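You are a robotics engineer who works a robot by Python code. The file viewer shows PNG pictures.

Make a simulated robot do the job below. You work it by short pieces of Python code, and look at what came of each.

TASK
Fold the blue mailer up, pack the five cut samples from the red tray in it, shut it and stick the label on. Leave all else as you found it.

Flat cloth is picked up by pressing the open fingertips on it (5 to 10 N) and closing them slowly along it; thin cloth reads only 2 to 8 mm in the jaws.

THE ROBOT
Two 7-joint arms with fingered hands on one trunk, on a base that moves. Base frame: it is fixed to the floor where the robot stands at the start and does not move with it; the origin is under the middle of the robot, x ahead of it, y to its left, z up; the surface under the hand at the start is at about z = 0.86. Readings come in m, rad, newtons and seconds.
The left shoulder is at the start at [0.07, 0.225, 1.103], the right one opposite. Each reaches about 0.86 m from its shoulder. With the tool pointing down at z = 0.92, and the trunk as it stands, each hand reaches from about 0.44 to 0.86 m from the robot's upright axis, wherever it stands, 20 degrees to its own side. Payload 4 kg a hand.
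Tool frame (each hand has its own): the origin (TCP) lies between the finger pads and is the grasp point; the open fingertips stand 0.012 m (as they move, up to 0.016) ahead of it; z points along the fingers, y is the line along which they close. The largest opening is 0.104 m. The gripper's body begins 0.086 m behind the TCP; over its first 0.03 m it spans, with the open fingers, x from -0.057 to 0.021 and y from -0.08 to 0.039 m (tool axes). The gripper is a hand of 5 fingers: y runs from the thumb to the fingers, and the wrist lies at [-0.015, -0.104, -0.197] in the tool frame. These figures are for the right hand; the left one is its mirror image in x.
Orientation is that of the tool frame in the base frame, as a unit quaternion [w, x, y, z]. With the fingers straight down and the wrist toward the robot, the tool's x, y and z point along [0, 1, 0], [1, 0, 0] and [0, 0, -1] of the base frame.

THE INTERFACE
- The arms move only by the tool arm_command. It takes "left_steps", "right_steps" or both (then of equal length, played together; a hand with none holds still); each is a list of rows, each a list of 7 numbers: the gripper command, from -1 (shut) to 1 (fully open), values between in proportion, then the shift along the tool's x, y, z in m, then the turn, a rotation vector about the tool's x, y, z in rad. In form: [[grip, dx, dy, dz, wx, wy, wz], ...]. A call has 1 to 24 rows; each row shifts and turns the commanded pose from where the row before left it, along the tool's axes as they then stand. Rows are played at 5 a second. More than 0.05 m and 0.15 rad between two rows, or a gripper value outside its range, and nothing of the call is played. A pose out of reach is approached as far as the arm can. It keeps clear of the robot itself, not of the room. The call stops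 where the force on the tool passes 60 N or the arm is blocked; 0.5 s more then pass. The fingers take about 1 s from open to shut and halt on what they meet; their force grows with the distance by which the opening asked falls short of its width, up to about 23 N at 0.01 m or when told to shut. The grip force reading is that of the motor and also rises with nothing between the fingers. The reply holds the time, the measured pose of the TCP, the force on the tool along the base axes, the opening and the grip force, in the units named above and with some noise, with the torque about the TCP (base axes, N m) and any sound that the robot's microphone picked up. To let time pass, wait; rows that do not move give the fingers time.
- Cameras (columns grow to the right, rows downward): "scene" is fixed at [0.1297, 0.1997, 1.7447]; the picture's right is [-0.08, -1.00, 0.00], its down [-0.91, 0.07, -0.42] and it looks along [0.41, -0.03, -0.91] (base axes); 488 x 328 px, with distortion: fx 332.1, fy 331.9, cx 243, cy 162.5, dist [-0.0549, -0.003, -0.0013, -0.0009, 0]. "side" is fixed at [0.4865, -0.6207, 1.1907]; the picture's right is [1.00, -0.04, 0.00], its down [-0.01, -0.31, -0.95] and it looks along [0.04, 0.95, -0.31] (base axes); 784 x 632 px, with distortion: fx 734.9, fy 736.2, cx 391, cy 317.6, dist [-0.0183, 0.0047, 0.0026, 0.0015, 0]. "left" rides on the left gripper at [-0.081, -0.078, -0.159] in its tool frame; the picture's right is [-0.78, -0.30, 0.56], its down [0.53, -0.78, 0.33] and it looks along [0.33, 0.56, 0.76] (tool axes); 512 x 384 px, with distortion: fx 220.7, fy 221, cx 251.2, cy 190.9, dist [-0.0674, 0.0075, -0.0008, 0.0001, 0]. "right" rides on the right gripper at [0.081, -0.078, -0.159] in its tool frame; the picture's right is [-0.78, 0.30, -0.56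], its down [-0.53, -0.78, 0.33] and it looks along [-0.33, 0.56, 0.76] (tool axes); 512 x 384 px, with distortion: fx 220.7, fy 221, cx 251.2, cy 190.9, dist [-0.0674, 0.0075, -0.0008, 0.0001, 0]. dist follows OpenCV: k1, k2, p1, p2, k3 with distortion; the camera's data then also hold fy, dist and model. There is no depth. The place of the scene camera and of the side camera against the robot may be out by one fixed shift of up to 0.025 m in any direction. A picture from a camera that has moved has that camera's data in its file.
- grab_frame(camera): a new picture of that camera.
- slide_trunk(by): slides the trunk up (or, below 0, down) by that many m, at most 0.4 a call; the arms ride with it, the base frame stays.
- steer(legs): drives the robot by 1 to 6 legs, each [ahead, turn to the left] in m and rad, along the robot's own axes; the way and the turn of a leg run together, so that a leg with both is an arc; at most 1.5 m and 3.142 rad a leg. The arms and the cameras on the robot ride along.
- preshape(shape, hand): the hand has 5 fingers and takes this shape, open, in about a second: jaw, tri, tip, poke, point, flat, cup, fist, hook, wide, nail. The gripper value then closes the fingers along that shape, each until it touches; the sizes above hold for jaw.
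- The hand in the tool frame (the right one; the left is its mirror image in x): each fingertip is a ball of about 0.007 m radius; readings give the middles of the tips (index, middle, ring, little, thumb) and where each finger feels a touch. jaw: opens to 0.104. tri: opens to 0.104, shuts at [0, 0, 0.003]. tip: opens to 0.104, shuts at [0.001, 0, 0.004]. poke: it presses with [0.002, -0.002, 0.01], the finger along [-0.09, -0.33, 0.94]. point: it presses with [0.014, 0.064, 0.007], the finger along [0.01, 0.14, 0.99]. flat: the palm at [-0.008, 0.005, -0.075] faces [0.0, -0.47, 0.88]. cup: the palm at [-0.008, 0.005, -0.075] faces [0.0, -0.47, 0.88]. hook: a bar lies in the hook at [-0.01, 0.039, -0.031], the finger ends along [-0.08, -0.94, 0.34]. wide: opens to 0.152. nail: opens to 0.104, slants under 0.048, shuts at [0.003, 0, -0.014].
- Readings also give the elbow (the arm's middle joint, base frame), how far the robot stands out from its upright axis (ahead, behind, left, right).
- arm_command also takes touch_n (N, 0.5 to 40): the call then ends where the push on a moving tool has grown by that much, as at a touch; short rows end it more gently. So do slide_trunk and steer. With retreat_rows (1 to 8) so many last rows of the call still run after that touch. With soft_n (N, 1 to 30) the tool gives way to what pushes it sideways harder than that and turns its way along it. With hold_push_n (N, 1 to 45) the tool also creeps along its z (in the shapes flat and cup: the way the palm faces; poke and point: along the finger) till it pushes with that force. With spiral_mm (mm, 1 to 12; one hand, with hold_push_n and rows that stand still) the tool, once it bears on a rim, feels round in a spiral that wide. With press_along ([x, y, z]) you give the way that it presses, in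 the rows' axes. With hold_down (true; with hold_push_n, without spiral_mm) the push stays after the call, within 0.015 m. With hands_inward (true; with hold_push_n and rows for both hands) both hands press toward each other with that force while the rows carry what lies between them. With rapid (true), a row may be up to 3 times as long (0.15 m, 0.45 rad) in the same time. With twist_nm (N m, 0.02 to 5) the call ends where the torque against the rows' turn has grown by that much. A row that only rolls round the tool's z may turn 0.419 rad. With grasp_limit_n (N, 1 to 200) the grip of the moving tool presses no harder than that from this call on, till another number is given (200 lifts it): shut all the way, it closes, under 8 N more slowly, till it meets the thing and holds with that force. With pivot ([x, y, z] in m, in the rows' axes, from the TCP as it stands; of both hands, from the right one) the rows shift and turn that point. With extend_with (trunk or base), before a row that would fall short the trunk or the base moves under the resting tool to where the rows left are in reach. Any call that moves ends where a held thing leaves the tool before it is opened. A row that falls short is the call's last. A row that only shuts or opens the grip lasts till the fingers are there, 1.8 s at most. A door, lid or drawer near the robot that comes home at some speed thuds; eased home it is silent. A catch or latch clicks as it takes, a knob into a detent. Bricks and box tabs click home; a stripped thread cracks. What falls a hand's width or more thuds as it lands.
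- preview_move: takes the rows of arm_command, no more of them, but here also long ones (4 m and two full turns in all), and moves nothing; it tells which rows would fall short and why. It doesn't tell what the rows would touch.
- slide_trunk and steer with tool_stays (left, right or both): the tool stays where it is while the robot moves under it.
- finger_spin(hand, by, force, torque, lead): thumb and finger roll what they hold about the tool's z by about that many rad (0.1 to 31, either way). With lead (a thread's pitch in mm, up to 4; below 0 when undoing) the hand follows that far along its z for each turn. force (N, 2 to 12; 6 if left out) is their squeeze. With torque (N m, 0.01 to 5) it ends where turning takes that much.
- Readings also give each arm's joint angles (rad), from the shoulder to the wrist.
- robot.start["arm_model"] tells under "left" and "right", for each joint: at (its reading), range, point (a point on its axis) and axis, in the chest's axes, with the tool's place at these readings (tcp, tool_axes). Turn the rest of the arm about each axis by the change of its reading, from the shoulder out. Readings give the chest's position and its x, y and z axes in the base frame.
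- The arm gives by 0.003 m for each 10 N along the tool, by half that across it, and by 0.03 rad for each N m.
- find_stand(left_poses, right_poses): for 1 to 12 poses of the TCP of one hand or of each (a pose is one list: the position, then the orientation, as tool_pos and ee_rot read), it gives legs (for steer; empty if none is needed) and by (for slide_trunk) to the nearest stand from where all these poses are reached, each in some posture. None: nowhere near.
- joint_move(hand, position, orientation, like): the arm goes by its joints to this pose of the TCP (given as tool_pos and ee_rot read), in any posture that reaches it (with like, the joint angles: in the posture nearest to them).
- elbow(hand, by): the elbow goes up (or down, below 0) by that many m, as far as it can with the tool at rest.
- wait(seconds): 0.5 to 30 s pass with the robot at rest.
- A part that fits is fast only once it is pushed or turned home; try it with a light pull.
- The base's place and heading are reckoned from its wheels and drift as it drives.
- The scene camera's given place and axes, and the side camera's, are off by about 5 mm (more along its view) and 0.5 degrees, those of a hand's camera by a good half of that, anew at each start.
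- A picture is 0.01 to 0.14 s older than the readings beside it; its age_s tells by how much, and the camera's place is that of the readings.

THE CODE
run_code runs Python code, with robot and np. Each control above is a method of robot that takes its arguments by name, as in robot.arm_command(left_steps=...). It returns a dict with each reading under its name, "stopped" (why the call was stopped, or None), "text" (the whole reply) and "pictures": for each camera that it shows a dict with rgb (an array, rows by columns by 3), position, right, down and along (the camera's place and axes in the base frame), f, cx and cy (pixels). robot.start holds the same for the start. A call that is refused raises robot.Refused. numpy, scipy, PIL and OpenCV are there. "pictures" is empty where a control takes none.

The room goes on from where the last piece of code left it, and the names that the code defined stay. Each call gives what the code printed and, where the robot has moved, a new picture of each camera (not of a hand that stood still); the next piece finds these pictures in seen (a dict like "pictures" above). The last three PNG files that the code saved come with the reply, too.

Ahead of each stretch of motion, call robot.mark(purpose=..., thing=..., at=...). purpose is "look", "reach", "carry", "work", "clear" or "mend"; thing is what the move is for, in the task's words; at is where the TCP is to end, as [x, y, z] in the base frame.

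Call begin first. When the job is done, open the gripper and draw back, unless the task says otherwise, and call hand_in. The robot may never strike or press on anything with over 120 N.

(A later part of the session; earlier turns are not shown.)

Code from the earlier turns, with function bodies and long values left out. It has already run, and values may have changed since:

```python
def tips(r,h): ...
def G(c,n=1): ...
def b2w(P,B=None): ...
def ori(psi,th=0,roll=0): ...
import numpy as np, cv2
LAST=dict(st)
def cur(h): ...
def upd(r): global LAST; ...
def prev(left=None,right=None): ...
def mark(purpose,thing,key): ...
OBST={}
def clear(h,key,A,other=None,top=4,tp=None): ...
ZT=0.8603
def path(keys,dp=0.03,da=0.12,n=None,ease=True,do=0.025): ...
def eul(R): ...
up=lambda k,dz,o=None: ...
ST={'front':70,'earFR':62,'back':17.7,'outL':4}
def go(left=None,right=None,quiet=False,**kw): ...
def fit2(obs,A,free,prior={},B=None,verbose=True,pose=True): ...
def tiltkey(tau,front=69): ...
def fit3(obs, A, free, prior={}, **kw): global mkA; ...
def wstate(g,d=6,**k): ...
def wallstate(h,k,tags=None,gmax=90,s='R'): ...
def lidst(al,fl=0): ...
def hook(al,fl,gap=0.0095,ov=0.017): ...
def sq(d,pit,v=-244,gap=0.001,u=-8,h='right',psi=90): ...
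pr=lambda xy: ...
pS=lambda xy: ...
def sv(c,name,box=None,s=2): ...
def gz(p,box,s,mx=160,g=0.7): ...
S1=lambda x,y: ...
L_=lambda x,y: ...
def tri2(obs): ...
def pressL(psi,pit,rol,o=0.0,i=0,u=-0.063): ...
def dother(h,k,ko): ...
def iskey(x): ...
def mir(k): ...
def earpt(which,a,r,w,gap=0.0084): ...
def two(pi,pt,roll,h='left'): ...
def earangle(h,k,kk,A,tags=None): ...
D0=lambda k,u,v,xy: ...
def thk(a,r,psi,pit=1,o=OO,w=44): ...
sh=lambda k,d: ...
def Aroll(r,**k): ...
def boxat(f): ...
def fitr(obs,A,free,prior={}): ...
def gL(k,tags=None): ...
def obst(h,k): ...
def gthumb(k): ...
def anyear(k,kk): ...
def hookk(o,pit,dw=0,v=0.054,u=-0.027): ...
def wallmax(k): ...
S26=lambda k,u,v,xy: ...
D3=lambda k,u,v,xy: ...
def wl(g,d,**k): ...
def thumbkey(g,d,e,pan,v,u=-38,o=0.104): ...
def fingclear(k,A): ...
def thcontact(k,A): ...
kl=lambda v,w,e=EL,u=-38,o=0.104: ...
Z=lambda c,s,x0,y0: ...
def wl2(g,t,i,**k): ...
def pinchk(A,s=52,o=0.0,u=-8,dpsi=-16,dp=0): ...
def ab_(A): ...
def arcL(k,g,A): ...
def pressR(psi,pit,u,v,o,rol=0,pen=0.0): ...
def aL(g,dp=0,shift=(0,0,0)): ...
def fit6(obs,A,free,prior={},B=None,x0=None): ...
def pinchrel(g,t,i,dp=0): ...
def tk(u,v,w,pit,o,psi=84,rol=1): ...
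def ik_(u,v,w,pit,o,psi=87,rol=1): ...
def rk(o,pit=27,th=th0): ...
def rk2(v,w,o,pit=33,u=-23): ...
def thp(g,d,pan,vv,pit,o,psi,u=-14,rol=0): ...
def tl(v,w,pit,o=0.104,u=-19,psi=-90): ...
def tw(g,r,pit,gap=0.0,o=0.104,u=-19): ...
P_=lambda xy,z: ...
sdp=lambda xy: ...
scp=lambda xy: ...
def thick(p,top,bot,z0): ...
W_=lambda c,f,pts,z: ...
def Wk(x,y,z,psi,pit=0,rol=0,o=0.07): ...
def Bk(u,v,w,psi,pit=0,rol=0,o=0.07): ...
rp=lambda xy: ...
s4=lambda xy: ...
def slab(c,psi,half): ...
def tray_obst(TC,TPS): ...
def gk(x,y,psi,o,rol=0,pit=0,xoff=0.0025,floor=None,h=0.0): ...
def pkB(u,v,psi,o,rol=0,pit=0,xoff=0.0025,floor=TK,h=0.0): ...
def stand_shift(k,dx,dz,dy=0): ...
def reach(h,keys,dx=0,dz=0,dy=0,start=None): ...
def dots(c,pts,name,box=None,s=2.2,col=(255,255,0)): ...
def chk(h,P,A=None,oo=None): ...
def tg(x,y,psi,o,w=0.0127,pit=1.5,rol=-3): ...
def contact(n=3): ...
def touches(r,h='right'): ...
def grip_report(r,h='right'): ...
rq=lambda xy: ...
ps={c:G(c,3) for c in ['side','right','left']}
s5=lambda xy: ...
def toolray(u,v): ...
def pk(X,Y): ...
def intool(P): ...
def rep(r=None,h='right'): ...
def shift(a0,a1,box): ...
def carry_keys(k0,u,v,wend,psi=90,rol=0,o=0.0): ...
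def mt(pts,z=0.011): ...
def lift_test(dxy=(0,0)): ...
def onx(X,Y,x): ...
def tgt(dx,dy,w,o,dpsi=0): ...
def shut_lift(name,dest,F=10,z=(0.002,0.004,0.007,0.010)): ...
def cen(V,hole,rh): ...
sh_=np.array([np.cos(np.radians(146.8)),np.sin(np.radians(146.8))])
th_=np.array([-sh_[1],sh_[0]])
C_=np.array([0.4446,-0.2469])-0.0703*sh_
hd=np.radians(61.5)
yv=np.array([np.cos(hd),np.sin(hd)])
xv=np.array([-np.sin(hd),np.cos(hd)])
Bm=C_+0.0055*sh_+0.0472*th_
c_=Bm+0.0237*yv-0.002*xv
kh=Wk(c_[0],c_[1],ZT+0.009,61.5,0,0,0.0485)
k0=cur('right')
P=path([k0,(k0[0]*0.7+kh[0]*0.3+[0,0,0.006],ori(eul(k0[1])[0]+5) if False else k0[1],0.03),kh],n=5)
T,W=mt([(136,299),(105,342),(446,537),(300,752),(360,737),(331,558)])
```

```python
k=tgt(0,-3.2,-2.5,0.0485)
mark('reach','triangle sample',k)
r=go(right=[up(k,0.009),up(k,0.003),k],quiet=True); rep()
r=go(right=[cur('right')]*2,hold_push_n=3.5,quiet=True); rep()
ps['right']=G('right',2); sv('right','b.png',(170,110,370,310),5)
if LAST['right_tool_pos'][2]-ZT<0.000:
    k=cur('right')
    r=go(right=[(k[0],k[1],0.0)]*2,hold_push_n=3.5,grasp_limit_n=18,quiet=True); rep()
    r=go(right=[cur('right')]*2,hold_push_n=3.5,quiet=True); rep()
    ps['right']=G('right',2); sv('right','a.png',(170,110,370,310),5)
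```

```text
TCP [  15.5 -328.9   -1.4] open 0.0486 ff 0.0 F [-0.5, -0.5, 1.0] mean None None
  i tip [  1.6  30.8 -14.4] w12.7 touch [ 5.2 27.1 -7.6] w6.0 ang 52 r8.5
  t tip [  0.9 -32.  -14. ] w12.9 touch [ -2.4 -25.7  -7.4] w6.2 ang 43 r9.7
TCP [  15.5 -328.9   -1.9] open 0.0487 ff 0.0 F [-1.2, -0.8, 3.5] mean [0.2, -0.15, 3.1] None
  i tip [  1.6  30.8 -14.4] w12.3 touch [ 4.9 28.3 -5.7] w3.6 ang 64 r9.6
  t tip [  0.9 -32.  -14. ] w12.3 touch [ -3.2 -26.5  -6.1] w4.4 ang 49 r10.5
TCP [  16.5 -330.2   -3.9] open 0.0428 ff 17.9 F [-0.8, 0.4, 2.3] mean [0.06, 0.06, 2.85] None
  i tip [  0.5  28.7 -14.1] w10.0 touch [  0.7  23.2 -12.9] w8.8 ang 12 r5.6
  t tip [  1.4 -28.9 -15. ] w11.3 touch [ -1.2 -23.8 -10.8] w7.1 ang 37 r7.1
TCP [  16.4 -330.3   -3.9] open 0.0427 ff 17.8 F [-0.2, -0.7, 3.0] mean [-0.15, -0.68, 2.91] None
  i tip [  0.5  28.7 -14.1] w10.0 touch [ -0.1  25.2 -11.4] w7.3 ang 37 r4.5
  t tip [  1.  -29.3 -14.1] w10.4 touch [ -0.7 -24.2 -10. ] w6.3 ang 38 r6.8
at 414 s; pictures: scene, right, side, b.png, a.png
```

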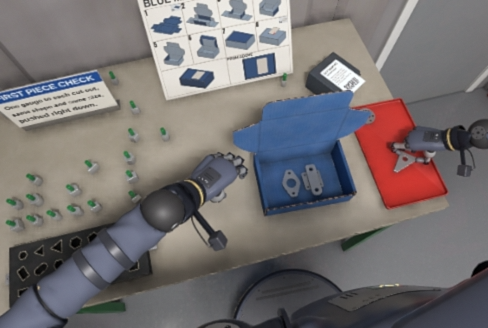

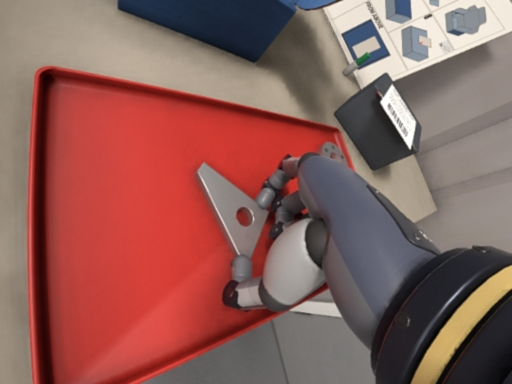

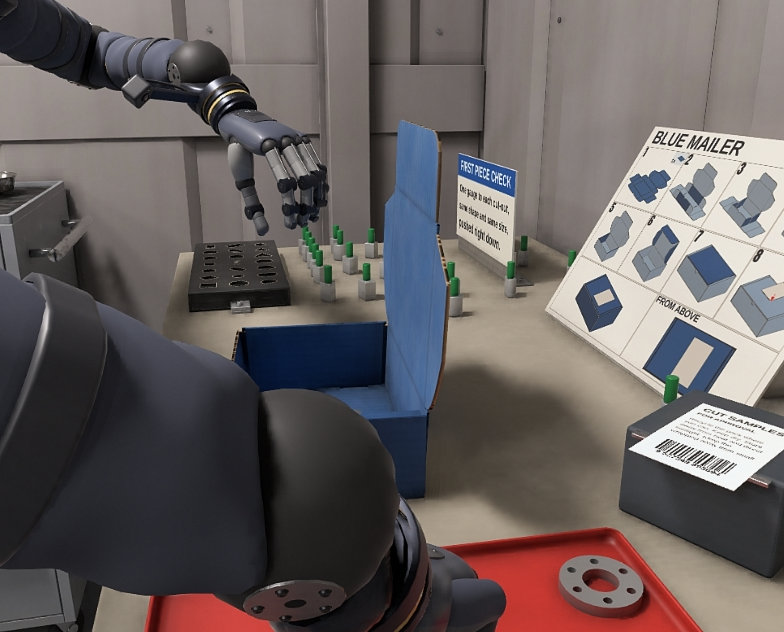

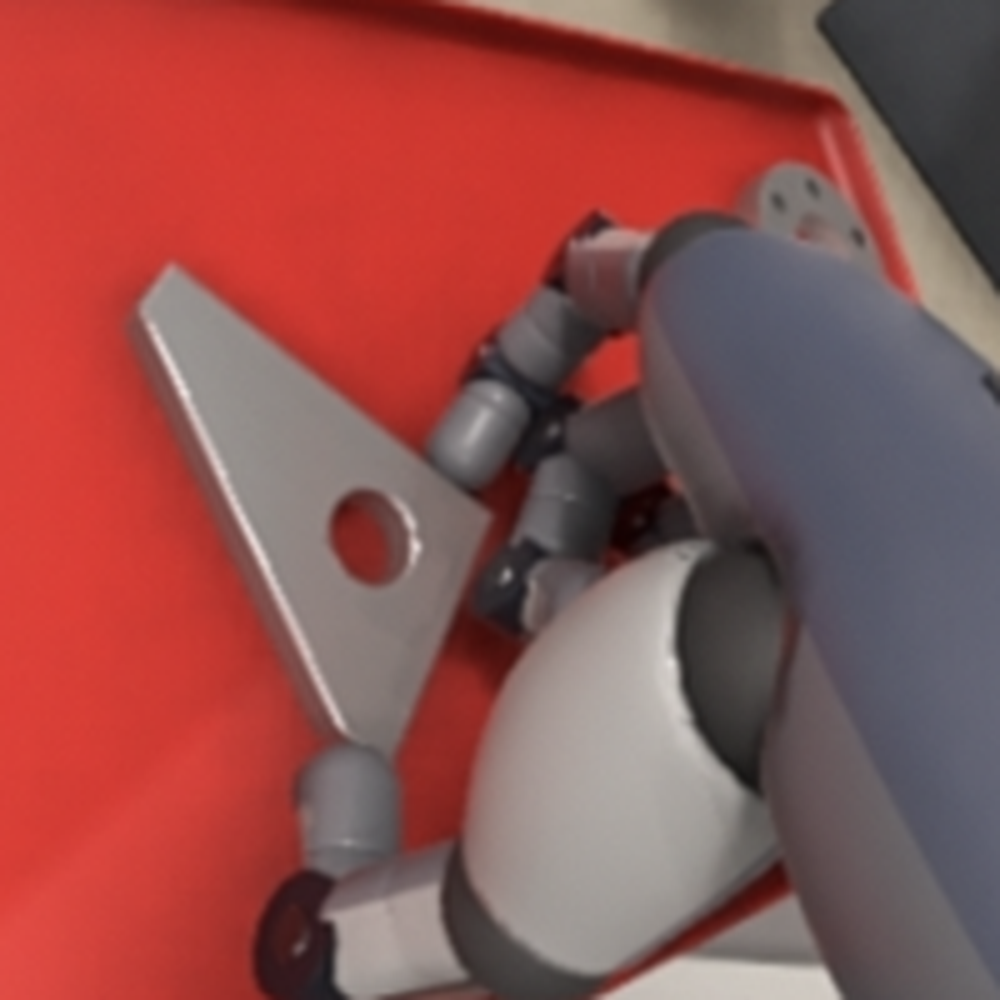

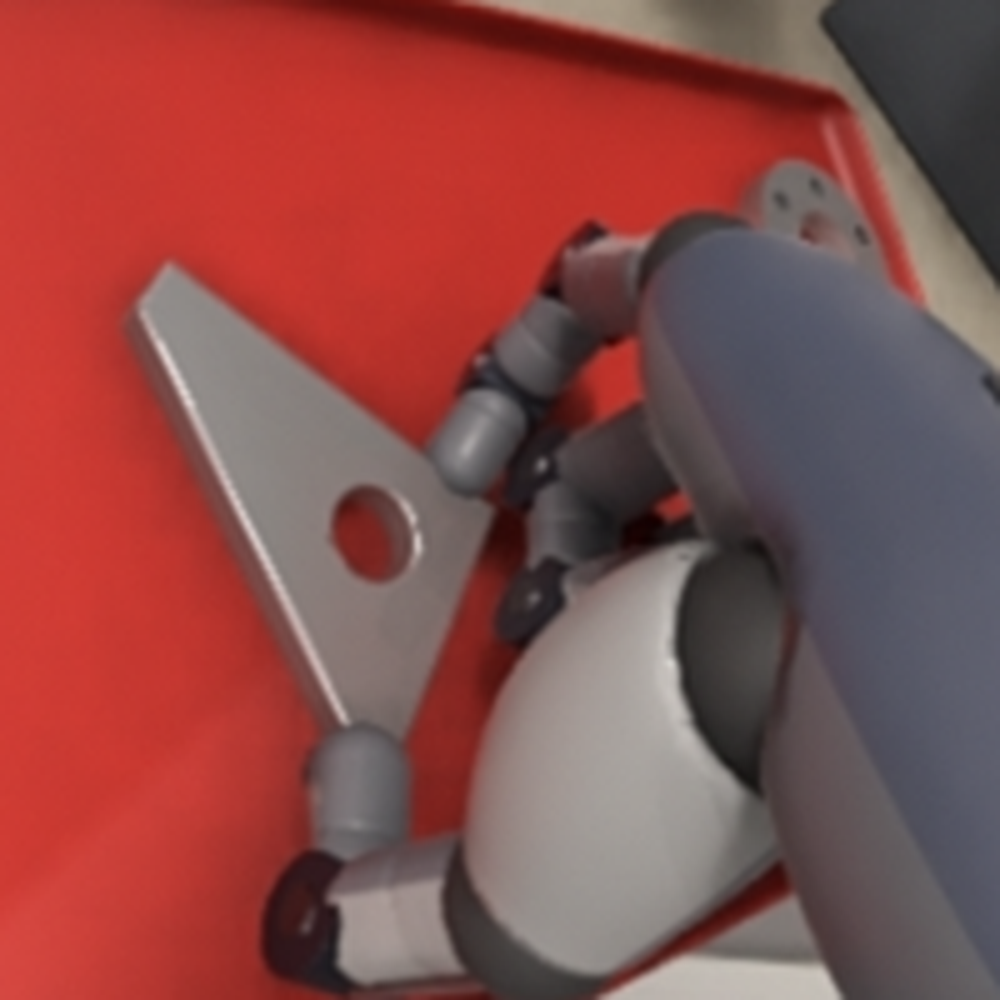

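```python
k=cur('right'); ks=[(k[0]+np.array([0,0,a]),k[1],0.0) for a in (0.002,0.004,0.007,0.011,0.015)]
mark('carry','triangle sample',Bk(8,20,6,90))
r=go(right=ks+[ks[-1]],quiet=True); rep()
a0=G('right',2)['rgb'].astype(np.float32).mean(2); r=upd(robot.wait(seconds=1.0)); rep()
ps['right']=G('right',2); a1=ps['right']['rgb'].astype(np.float32).mean(2)
print('creep px',shift(a0,a1,(188,155,220,190)),shift(a0,a1,(230,203,258,232)))
sv('right','a.png',(170,110,370,310),5)
```

```text
TCP [  14.9 -330.9   11.3] open 0.0428 ff 17.9 F [-0.4, -0.7, -1.8] mean None None
  i tip [  0.5  28.7 -14.1] w25.2 touch [  1.3  24.3 -12.9] w24.0 ang 15 r4.6
  t tip [  1.  -29.3 -14.1] w25.6 touch [ -0.5 -23.8 -10.3] w21.8 ang 34 r6.9
TCP [  15.1 -330.7   11.1] open 0.0428 ff 18.1 F [0.1, 1.1, -2.0] mean [-0.23, -0.07, -1.67] None
  i tip [  0.5  28.7 -14.1] w25.0 touch [  1.7  24.2 -12.6] w23.5 ang 17 r4.9
  t tip [  1.  -29.3 -14.1] w25.4 touch [ -0.5 -23.8 -11.7] w23.0 ang 23 r6.2
creep px [-0.06  0.08] [-0.    0.01]
at 417 s; pictures: scene, right, side, a.png
```

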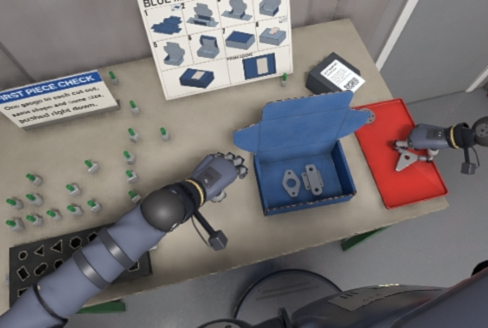

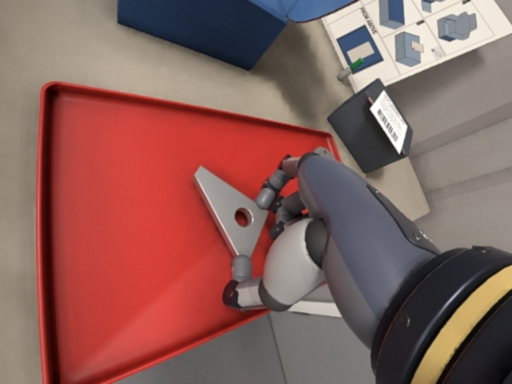

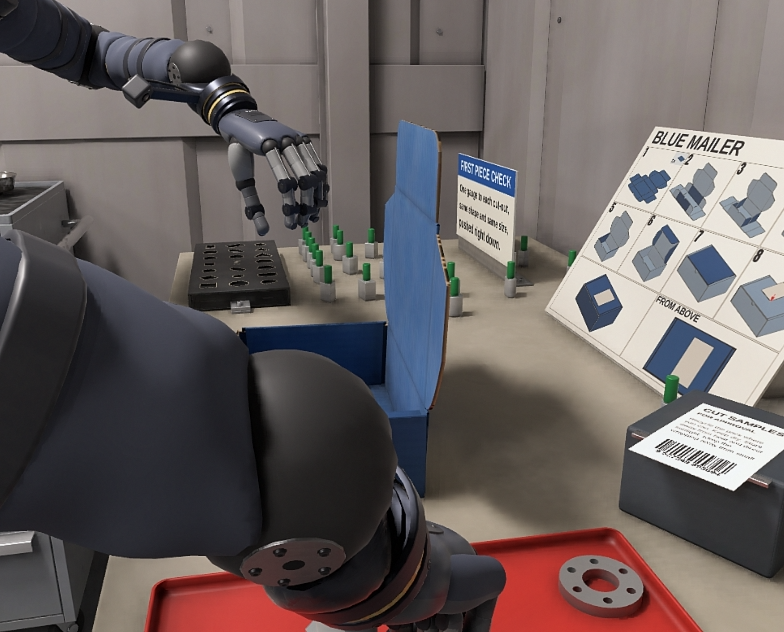

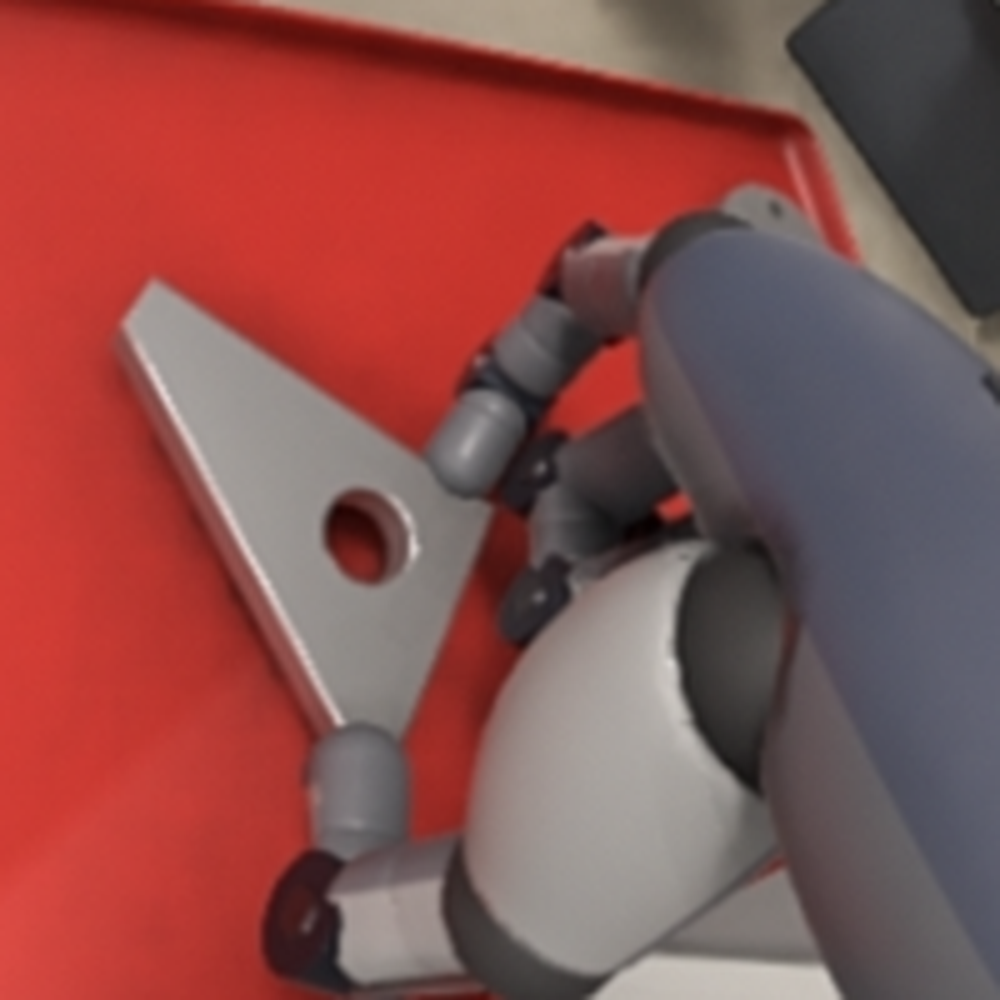

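```python
k0=cur('right')
keys=[k0,(k0[0]+[-0.003,0.006,0.030],k0[1],0.0),Bk(0,-262,90,68,0,0,0.0),Bk(-8,-200,110,78,0,0,0.0),Bk(-6,-110,114,88,0,0,0.0),Bk(2,-12,104,90,0,0,0.0),Bk(7,17,64,90,0,0,0.0),Bk(8,18,15,90,0,0,0.0)]
P=path(keys,dp=0.024); print(len(P),chk('right',P,oo=0.08))
for k in P[3:8]+P[-3:]: print(np.round(k[0]*1e3),clear('right',(k[0],k[1],0.08),ST,other=cur('left'),top=3))
mark('carry','triangle sample',keys[-1])
r=go(right=P,quiet=True); rep()
ps['right']=G('right',2); sv('right','a.png',(170,110,370,310),5)
```

```text
21 min 10 mm lid at row 20/21
[   5. -289.   75.] tray/index3 58 table/middle3 62 flapR/middle1 74
[   1. -269.   87.] flapR/middle1 58 tray/middle3 62 flapR/little3 67
[  -2. -248.   96.] flapR/ring1 43 flapR/little3 44 tray/middle3 70
[  -6. -226.  105.] flapR/little2 28 flapR/little3 28 outR/index3 56
[  -8. -203.  110.] flapR/little1 26 flapR/little3 27 outR/index3 38
[ 7. 18. 50.] lid/palm 13 tuck/wrist 16 lid/little3 18
[ 8. 18. 27.] base/middle3 10 lid/palm 11 table/middle3 13
[ 8. 18. 15.] base/middle3 -1 table/middle3 1 lid/palm 10
TCP [ 7.7 18.3 13.7] open 0.0424 ff 18.4 F [-0.5, -0.1, -1.9] mean None None
  i tip [  0.5  28.7 -14.1] w27.7 touch [  0.4  25.2 -13. ] w26.7 ang 17 r3.7
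  t tip [  1.4 -28.6 -14.3] w28.1 touch [ -0.5 -23.2 -10.6] w24.3 ang 33 r6.8
at 421 s; pictures: scene, right, side, a.png
```

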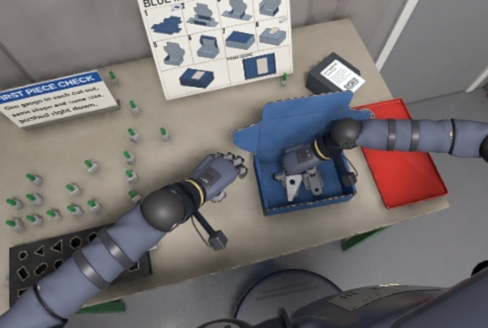

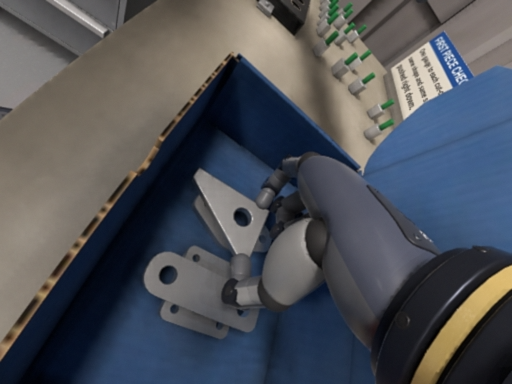

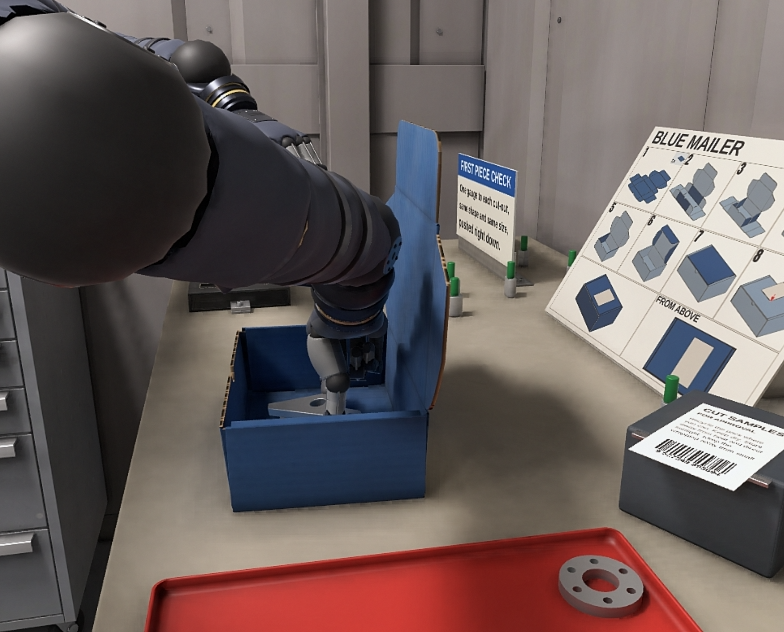

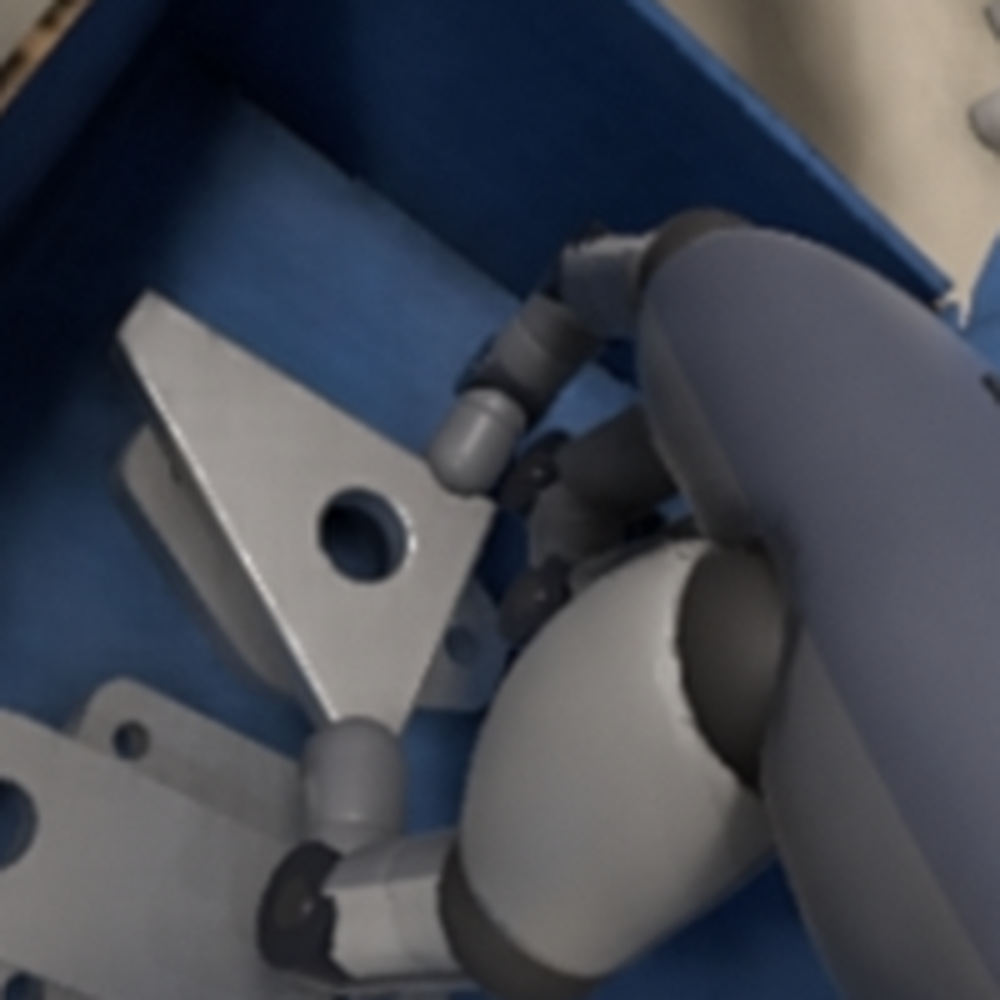

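```python
print(list(OBST))
Q=np.array([0.6312,-0.2068])
def ringkey(hd_,dy,w,o):
    h=np.radians(hd_); yv=np.array([np.cos(h),np.sin(h)]); xv=np.array([-np.sin(h),np.cos(h)]); c=Q+dy*1e-3*yv-0.0015*xv
    return Wk(c[0],c[1],ZT+w/1e3,hd_,0,0,o)
def nail_sph(k):
    o=k[2]*1e3; y=o/2+7.7; z=np.interp(o,[48,62],[-14,-3])
    S=[((0,y,z),7),((0,y+14,z-8),7.5),((0,66,-33),9),((0,52,-55),9),((2,36,-76),11),((-12,48,-48),9),((-28,44,-52),9),((-42,38,-58),9),((-14,32,-82),11),((-30,29,-86),11),((-45,24,-90),11),((-45,8,-105),13),((0,-y,z-2),8),((0,-y-16,z-11),9),((0,-52,-55),13)]
    C=np.array([k[0]+k[1]@np.array(s[0])/1e3 for s in S]); return b2w(C),np.array([s[1] for s in S])/1e3
for hd_ in (45,58,70,98):
    for dy,w in ((-4.5,8),(-4.5,20),(-25,40),(-45,70)):
        W,Rr=nail_sph(ringkey(hd_,dy,w,0.062)); print(hd_,dy,w,{nm:(int(np.argmin(fn(W)-Rr)),round((fn(W)-Rr).min()*1e3)) for nm,fn in OBST.items() if (fn(W)-Rr).min()<0.05})
```

```text
['tray', 'gauge1', 'gauge2', 'block', 'pins', 'disp', 'label']
45 -4.5 8 {'tray': (0, -3), 'disp': (2, 26), 'label': (3, 8)}
45 -4.5 20 {'tray': (0, 4), 'disp': (2, 26), 'label': (3, 6)}
45 -25 40 {'tray': (0, 29), 'disp': (2, 47), 'label': (2, 12)}
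45 -45 70 {'label': (2, 39)}
58 -4.5 8 {'tray': (1, -1), 'disp': (2, 29), 'label': (7, 8)}
58 -4.5 20 {'tray': (0, 7), 'disp': (2, 29), 'label': (6, 6)}
58 -25 40 {'tray': (0, 31), 'disp': (2, 48), 'label': (2, 14)}
58 -45 70 {'label': (2, 39)}
70 -4.5 8 {'tray': (1, 0), 'disp': (2, 34), 'label': (7, 3)}
70 -4.5 20 {'tray': (1, 11), 'disp': (2, 34), 'label': (7, 2)}
70 -25 40 {'tray': (0, 32), 'label': (2, 17)}
70 -45 70 {'label': (2, 40)}
98 -4.5 8 {'tray': (1, -1), 'disp': (7, 33), 'label': (7, 0)}
98 -4.5 20 {'tray': (0, 8), 'disp': (7, 33), 'label': (7, -1)}
98 -25 40 {'tray': (1, 35), 'disp': (7, 47), 'label': (7, 17)}
98 -45 70 {'label': (2, 46)}
at 421 s; pictures: none, as the robot has not moved
```

```python
kh=ringkey(58,-42,26,0.068)
Prel=[Bk(8,18,11.5,90,0,0,0.0),Bk(8,18,12,90,0,0,0.053),Bk(8,18,16,90,0,0,0.053)]
Pb=path([Prel[-1],Bk(5,16,62,90,0,0,0.053),Bk(0,-20,100,90,0,0,0.053),Bk(-8,-125,110,86,0,0,0.058),Bk(2,-222,102,74,0,0,0.064),Bk(70,-290,80,60,0,0,0.068),(kh[0]+[-0.008,-0.004,0.024],kh[1],0.068),kh],dp=0.034)
print(len(Pb),np.round(kh[0]*1e3))
for k in Pb: print(np.round(k[0]*1e3),clear('right',(k[0],k[1],0.085),ST,other=cur('left'),top=3))
prev(right=Prel+Pb)
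```

```text
16 [ 146. -283.   26.]
[ 7. 18. 33.] lid/palm 12 tuck/wrist 15 back/little2 16
[ 5. 15. 67.] lid/palm 17 tuck/wrist 20 lid/little3 22
[ 2. -6. 93.] lid/palm 21 tuck/wrist 25 lid/little3 26
[ -2. -38. 103.] topR/thumb3 24 inR/thumb3 24 lid/palm 25
[ -5. -71. 108.] topR/thumb3 22 outR/thumb3 23 inR/thumb3 24
[  -8. -105.  110.] flapR/palm 31 lid/palm 31 lid/little3 34
[  -8. -139.  110.] topR/middle3 29 inR/middle3 29 lid/little1 31
[  -5. -173.  108.] topR/middle3 18 outR/middle3 19 inR/middle3 21
[  -1. -206.  104.] flapR/little1 18 flapR/little3 19 outR/index3 35
[   8. -238.   99.] flapR/little2 28 flapR/little3 29 outR/index3 64
[  28. -265.   93.] flapR/middle1 38 flapR/middle3 51 tray/middle3 68
[  54. -286.   85.] flapR/index1 58 tray/index3 66 flapR/index3 68
[  85. -290.   75.] tray/index3 60 table/middle3 62 flapR/index1 69
[ 118. -289.   64.] table/middle3 51 tray/ring3 51 label/ring2 59
[ 142. -286.   42.] tray/ring3 21 table/middle3 29 label/little2 37
[ 146. -283.   26.] tray/ring3 5 table/middle3 13 label/middle1 33
every row is in reach
right fingertips at the last pose, as now bent (base frame): [[0.624, -0.217, 0.901], [0.616, -0.249, 0.946], [0.629, -0.258, 0.952], [0.638, -0.265, 0.957], [0.593, -0.264, 0.901]]
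at 421 s; pictures: scene, side
```

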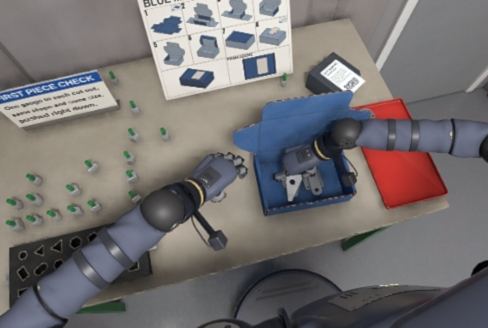

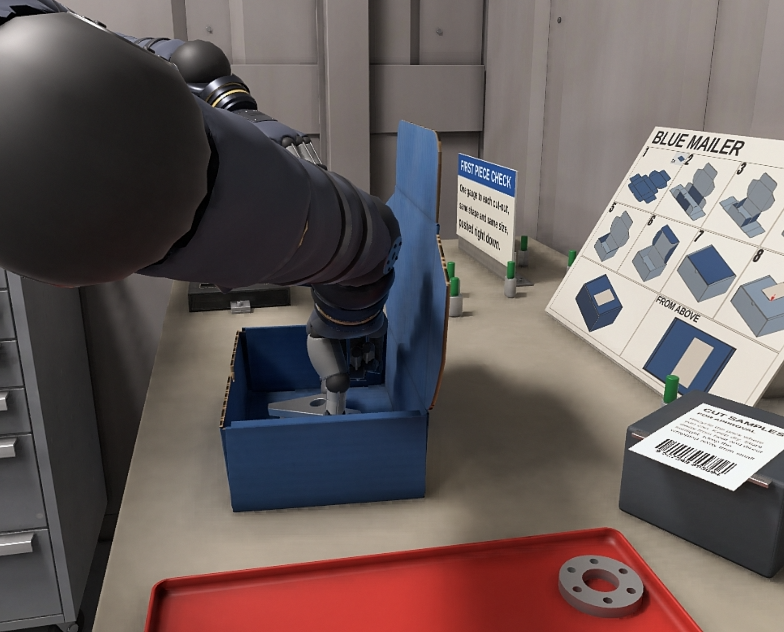

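```python
mark('clear','triangle sample',Prel[-1])
r=go(right=Prel,quiet=True); rep()
mark('reach','ring sample',kh)
r=go(right=Pb,quiet=True); rep()
for c in ('right','side','scene'): ps[c]=G(c,3)
sv('right','a.png',(170,110,370,310),5)
sv('scene','c.png',(230,90,460,230),5)
print(tips(r,'right')[[0,4]])
```

```text
TCP [ 7.9 18.9 17.8] open 0.0534 ff 0.0 F [-0.3, -0.1, 0.1] mean None None
  i tip [ -0.1  34.3 -10.4] w28.1
  t tip [ -0.4 -34.  -10.8] w28.7
TCP [ 147.  -280.5   27.5] open 0.0669 ff 0.0 F [0.7, -0.2, 0.3] mean None None
  i tip [ 0.1 40.7  1.6] w25.9
  t tip [ -0.8 -41.2  -0.2] w27.7
[[ 0.6322 -0.2061  0.8862]
 [ 0.5897 -0.2761  0.888 ]]
at 427 s; pictures: scene, right, side, a.png, c.png
```

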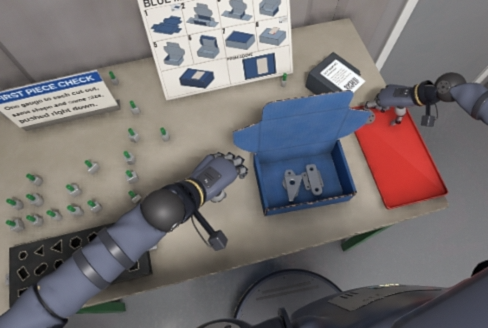

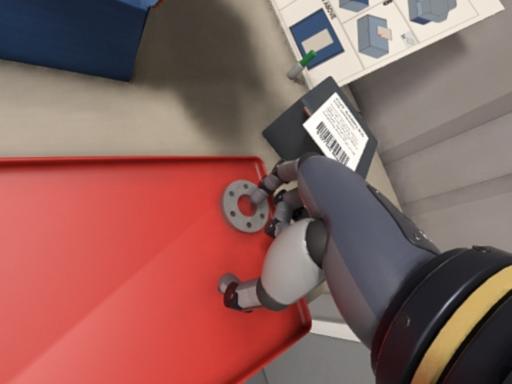

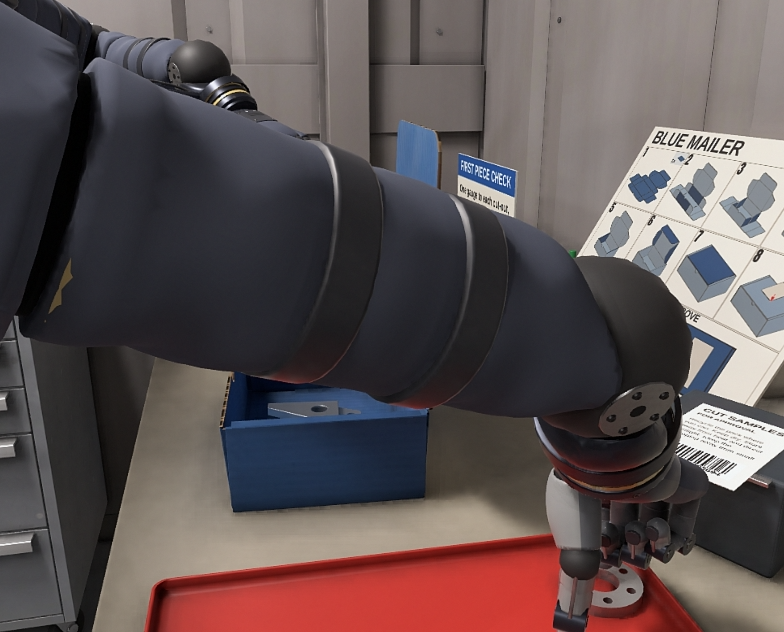

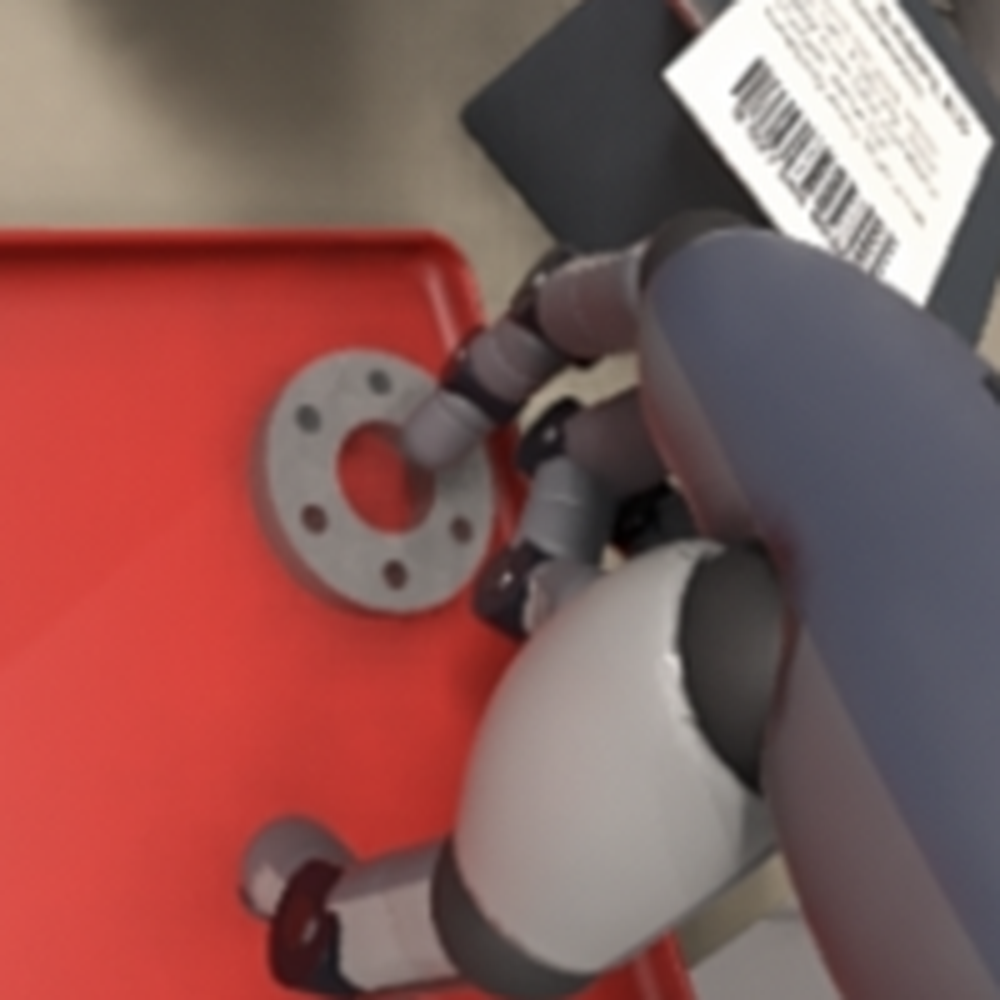

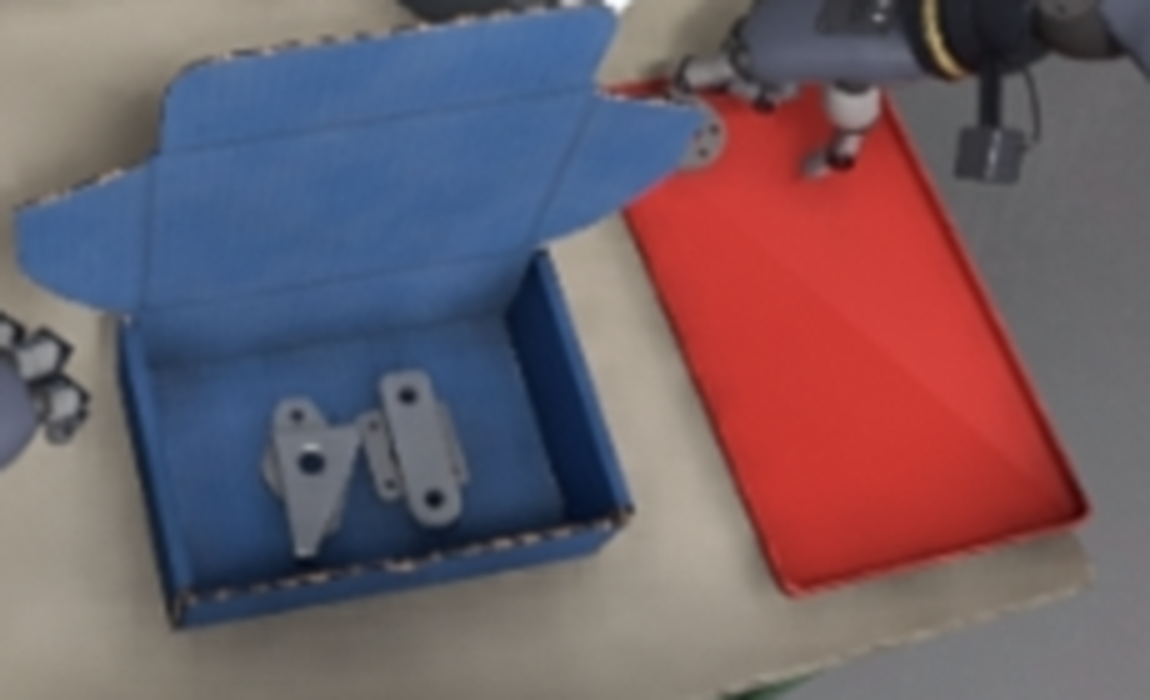

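```python
pic_label1=dict(ps['right'])
T,W=mt([(379,382),(307,418),(314,519),(395,574),(461,529)]); print(np.round(T,1)); print((T[0]+T[3])/2,(T[1]+T[4])/2,(W[0]+W[3]+W[1]+W[4])/4)
Tc=(T[0]+T[3]+T[1]+T[4])/4
T2,W2=mt([(360,349),(265,470),(300,570),(400,612),(494,510),(420,367),(290,385)]); print(np.round(np.linalg.norm(T2[:,:2]-Tc[:2],axis=1),1))
```

```text
[[ 10.4  54.4  16.4]
 [ 21.6  37.4  16.4]
 [ 12.3  19.5  16.4]
 [ -7.6  18.6  16.5]
 [-18.5  35.5  16.6]]
[ 1.4326 36.5383 16.4638] [ 1.5448 36.4658 16.4634] [ 0.6289 -0.209   0.8713]
[27.1 27.3 29.1 27.4 27.3 27.4 26.5]
at 427 s; pictures: none, as the robot has not moved
```

```python
k1=tgt(0,-4,14.5,0.068); k2=tgt(0,-29,14.5,0.068); k3=tgt(0,-26,25,0.068); k4=tgt(0,-5,24,0.058); k5=tgt(0,16.5,13,0.053)
mark('work','ring sample',k2)
r=go(right=[tgt(0,-3,20,0.068),k1]+path([k1,k2],n=4),quiet=True); rep()
mark('reach','ring sample',k5)
r=go(right=[k3]+path([k3,k4,k5],n=4),quiet=True); rep()
ps['right']=G('right',3); sv('right','a.png',(170,110,370,310),5)
```

```text
TCP [ 129.8 -301.8   16.7] open 0.067 ff 0.1 F [0.7, -0.3, 0.1] mean None None
  i tip [-0.7 41.8  1.1] w15.7 touch [-1.2 37.   5.6] w11.2 ang 43 r6.6
  t tip [ -0.8 -41.2  -0.2] w16.8
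TCP [ 156.2 -265.2   14.3] open 0.0532 ff 0.0 F [-0.5, -0.5, -0.7] mean None None
  i tip [ 0.2 32.9 -9.5] w23.8
  t tip [ -0.1 -34.5 -10.6] w24.9
at 430 s; pictures: scene, right, side, a.png
```

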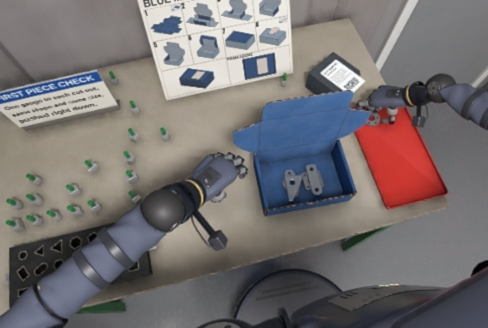

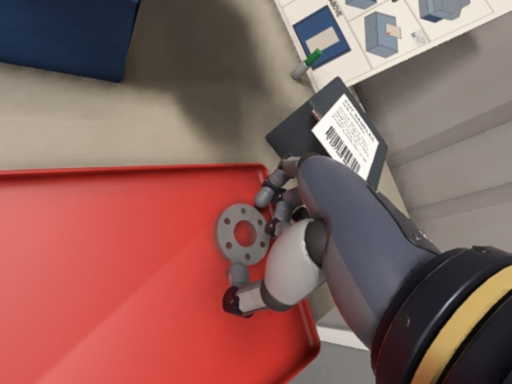

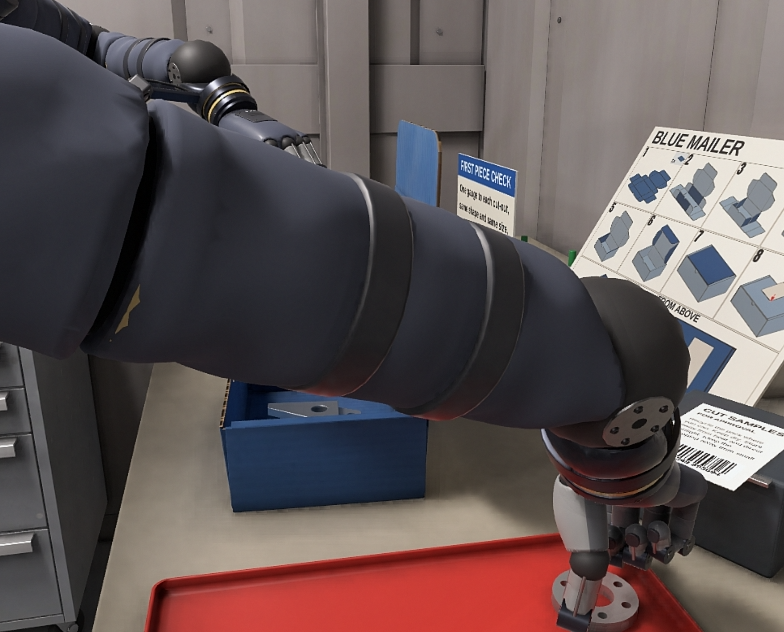

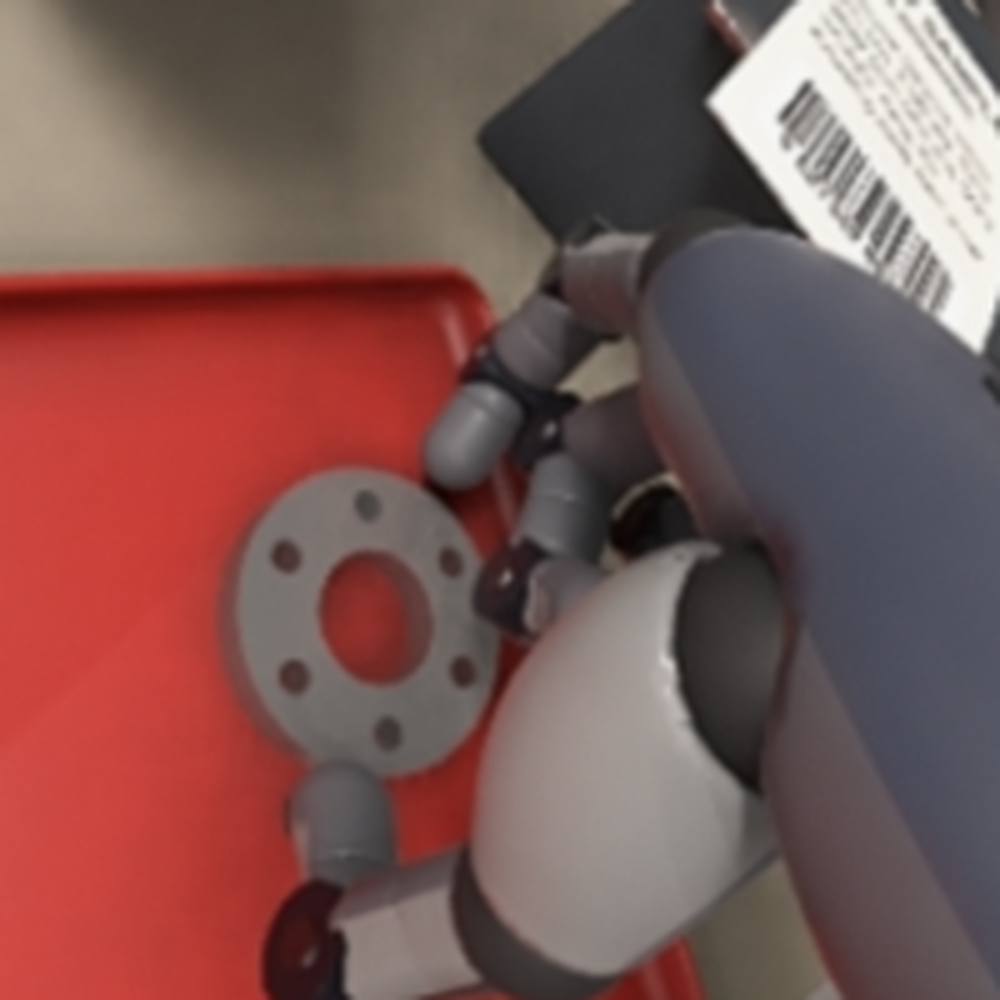

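```python
pic_label2=dict(ps['right'])
T,W=mt([(367,506),(286,556),(293,677),(388,734),(463,671),(451,563)]); print(np.round(T,1),T.mean(0),W.mean(0))
T2,W2=mt([(0,283),(300,275),(450,272),(490,320),(660,960)],0.013); print(np.round(T2,1))
```

```text
[[  8.7  19.8   3.2]
 [ 19.5   3.1   3.2]
 [ 10.3 -14.9   3.3]
 [ -9.8 -15.6   3.4]
 [-20.6   1.5   3.4]
 [-11.4  19.2   3.3]] [-0.5525  2.1942  3.3007] [ 0.6201 -0.223   0.8713]
[[ 81.8  16.7   0.9]
 [ 39.   52.7   1.1]
 [ 10.7  76.3   1.2]
 [ -1.7  72.2   1.2]
 [-78.1 -29.7   1.7]]
at 430 s; pictures: none, as the robot has not moved
```

```python
k=tgt(-2.0,2.2,1.0,0.053,6)
mark('reach','ring sample',k)
r=go(right=[up(k,0.009),up(k,0.003),k],quiet=True); rep()
r=go(right=[cur('right')]*2,hold_push_n=3.5,quiet=True); rep()
ps['right']=G('right',2); sv('right','b.png',(170,110,370,310),5)
if LAST['right_tool_pos'][2]-ZT<0.003:
    k=cur('right')
    r=go(right=[(k[0],k[1],0.0)]*2,hold_push_n=4,grasp_limit_n=14,quiet=True); rep()
    r=go(right=[cur('right')]*2,hold_push_n=4,quiet=True); rep()
    ps['right']=G('right',2); sv('right','a.png',(170,110,370,310),5)
```

```text
TCP [ 158.7 -263.2    2.6] open 0.053 ff 0.0 F [-1.1, 0.5, 0.1] mean None None
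  i tip [ 0.2 32.9 -9.5] w12.0
  t tip [ -0.1 -35.7 -10.8] w13.5 touch [ -1.3 -28.2 -10.2] w12.9 ang 5 r7.6
TCP [ 159.3 -263.9    2.3] open 0.053 ff 0.1 F [-0.9, -1.2, 3.8] mean [-0.55, -0.75, 2.41] None
  i tip [ 0.2 32.9 -9.5] w11.7 touch [ 2.4 31.4 -1.9] w4.1 ang 71 r8.1
  t tip [ -0.1 -35.7 -10.8] w13.2 touch [ -2.9 -29.5  -2.8] w5.2 ang 50 r10.5
TCP [ 159.6 -263.8    2.1] open 0.0516 ff 14.2 F [-1.0, -0.9, 3.5] mean [-0.78, -0.89, 3.51] None
  i tip [  0.6  30.6 -12.4] w14.5 touch [-0.5 25.9 -9.9] w12.0 ang 27 r5.4
  t tip [ -0.1 -33.8 -10.1] w12.2 touch [ -0.9 -27.3  -9.7] w11.8 ang 3 r6.6
TCP [ 159.7 -263.7    2.1] open 0.0515 ff 14.4 F [-1.4, -0.8, 3.6] mean [-1.13, -1.03, 3.96] None
  i tip [  0.6  30.6 -12.4] w14.6 touch [ 0.5 26.9 -9.8] w12.0 ang 35 r4.5
  t tip [  0.4 -31.7 -12.3] w14.3 touch [ -0.8 -27.3 -11. ] w13.0 ang 16 r4.7
at 433 s; pictures: scene, right, side, b.png, a.png
```

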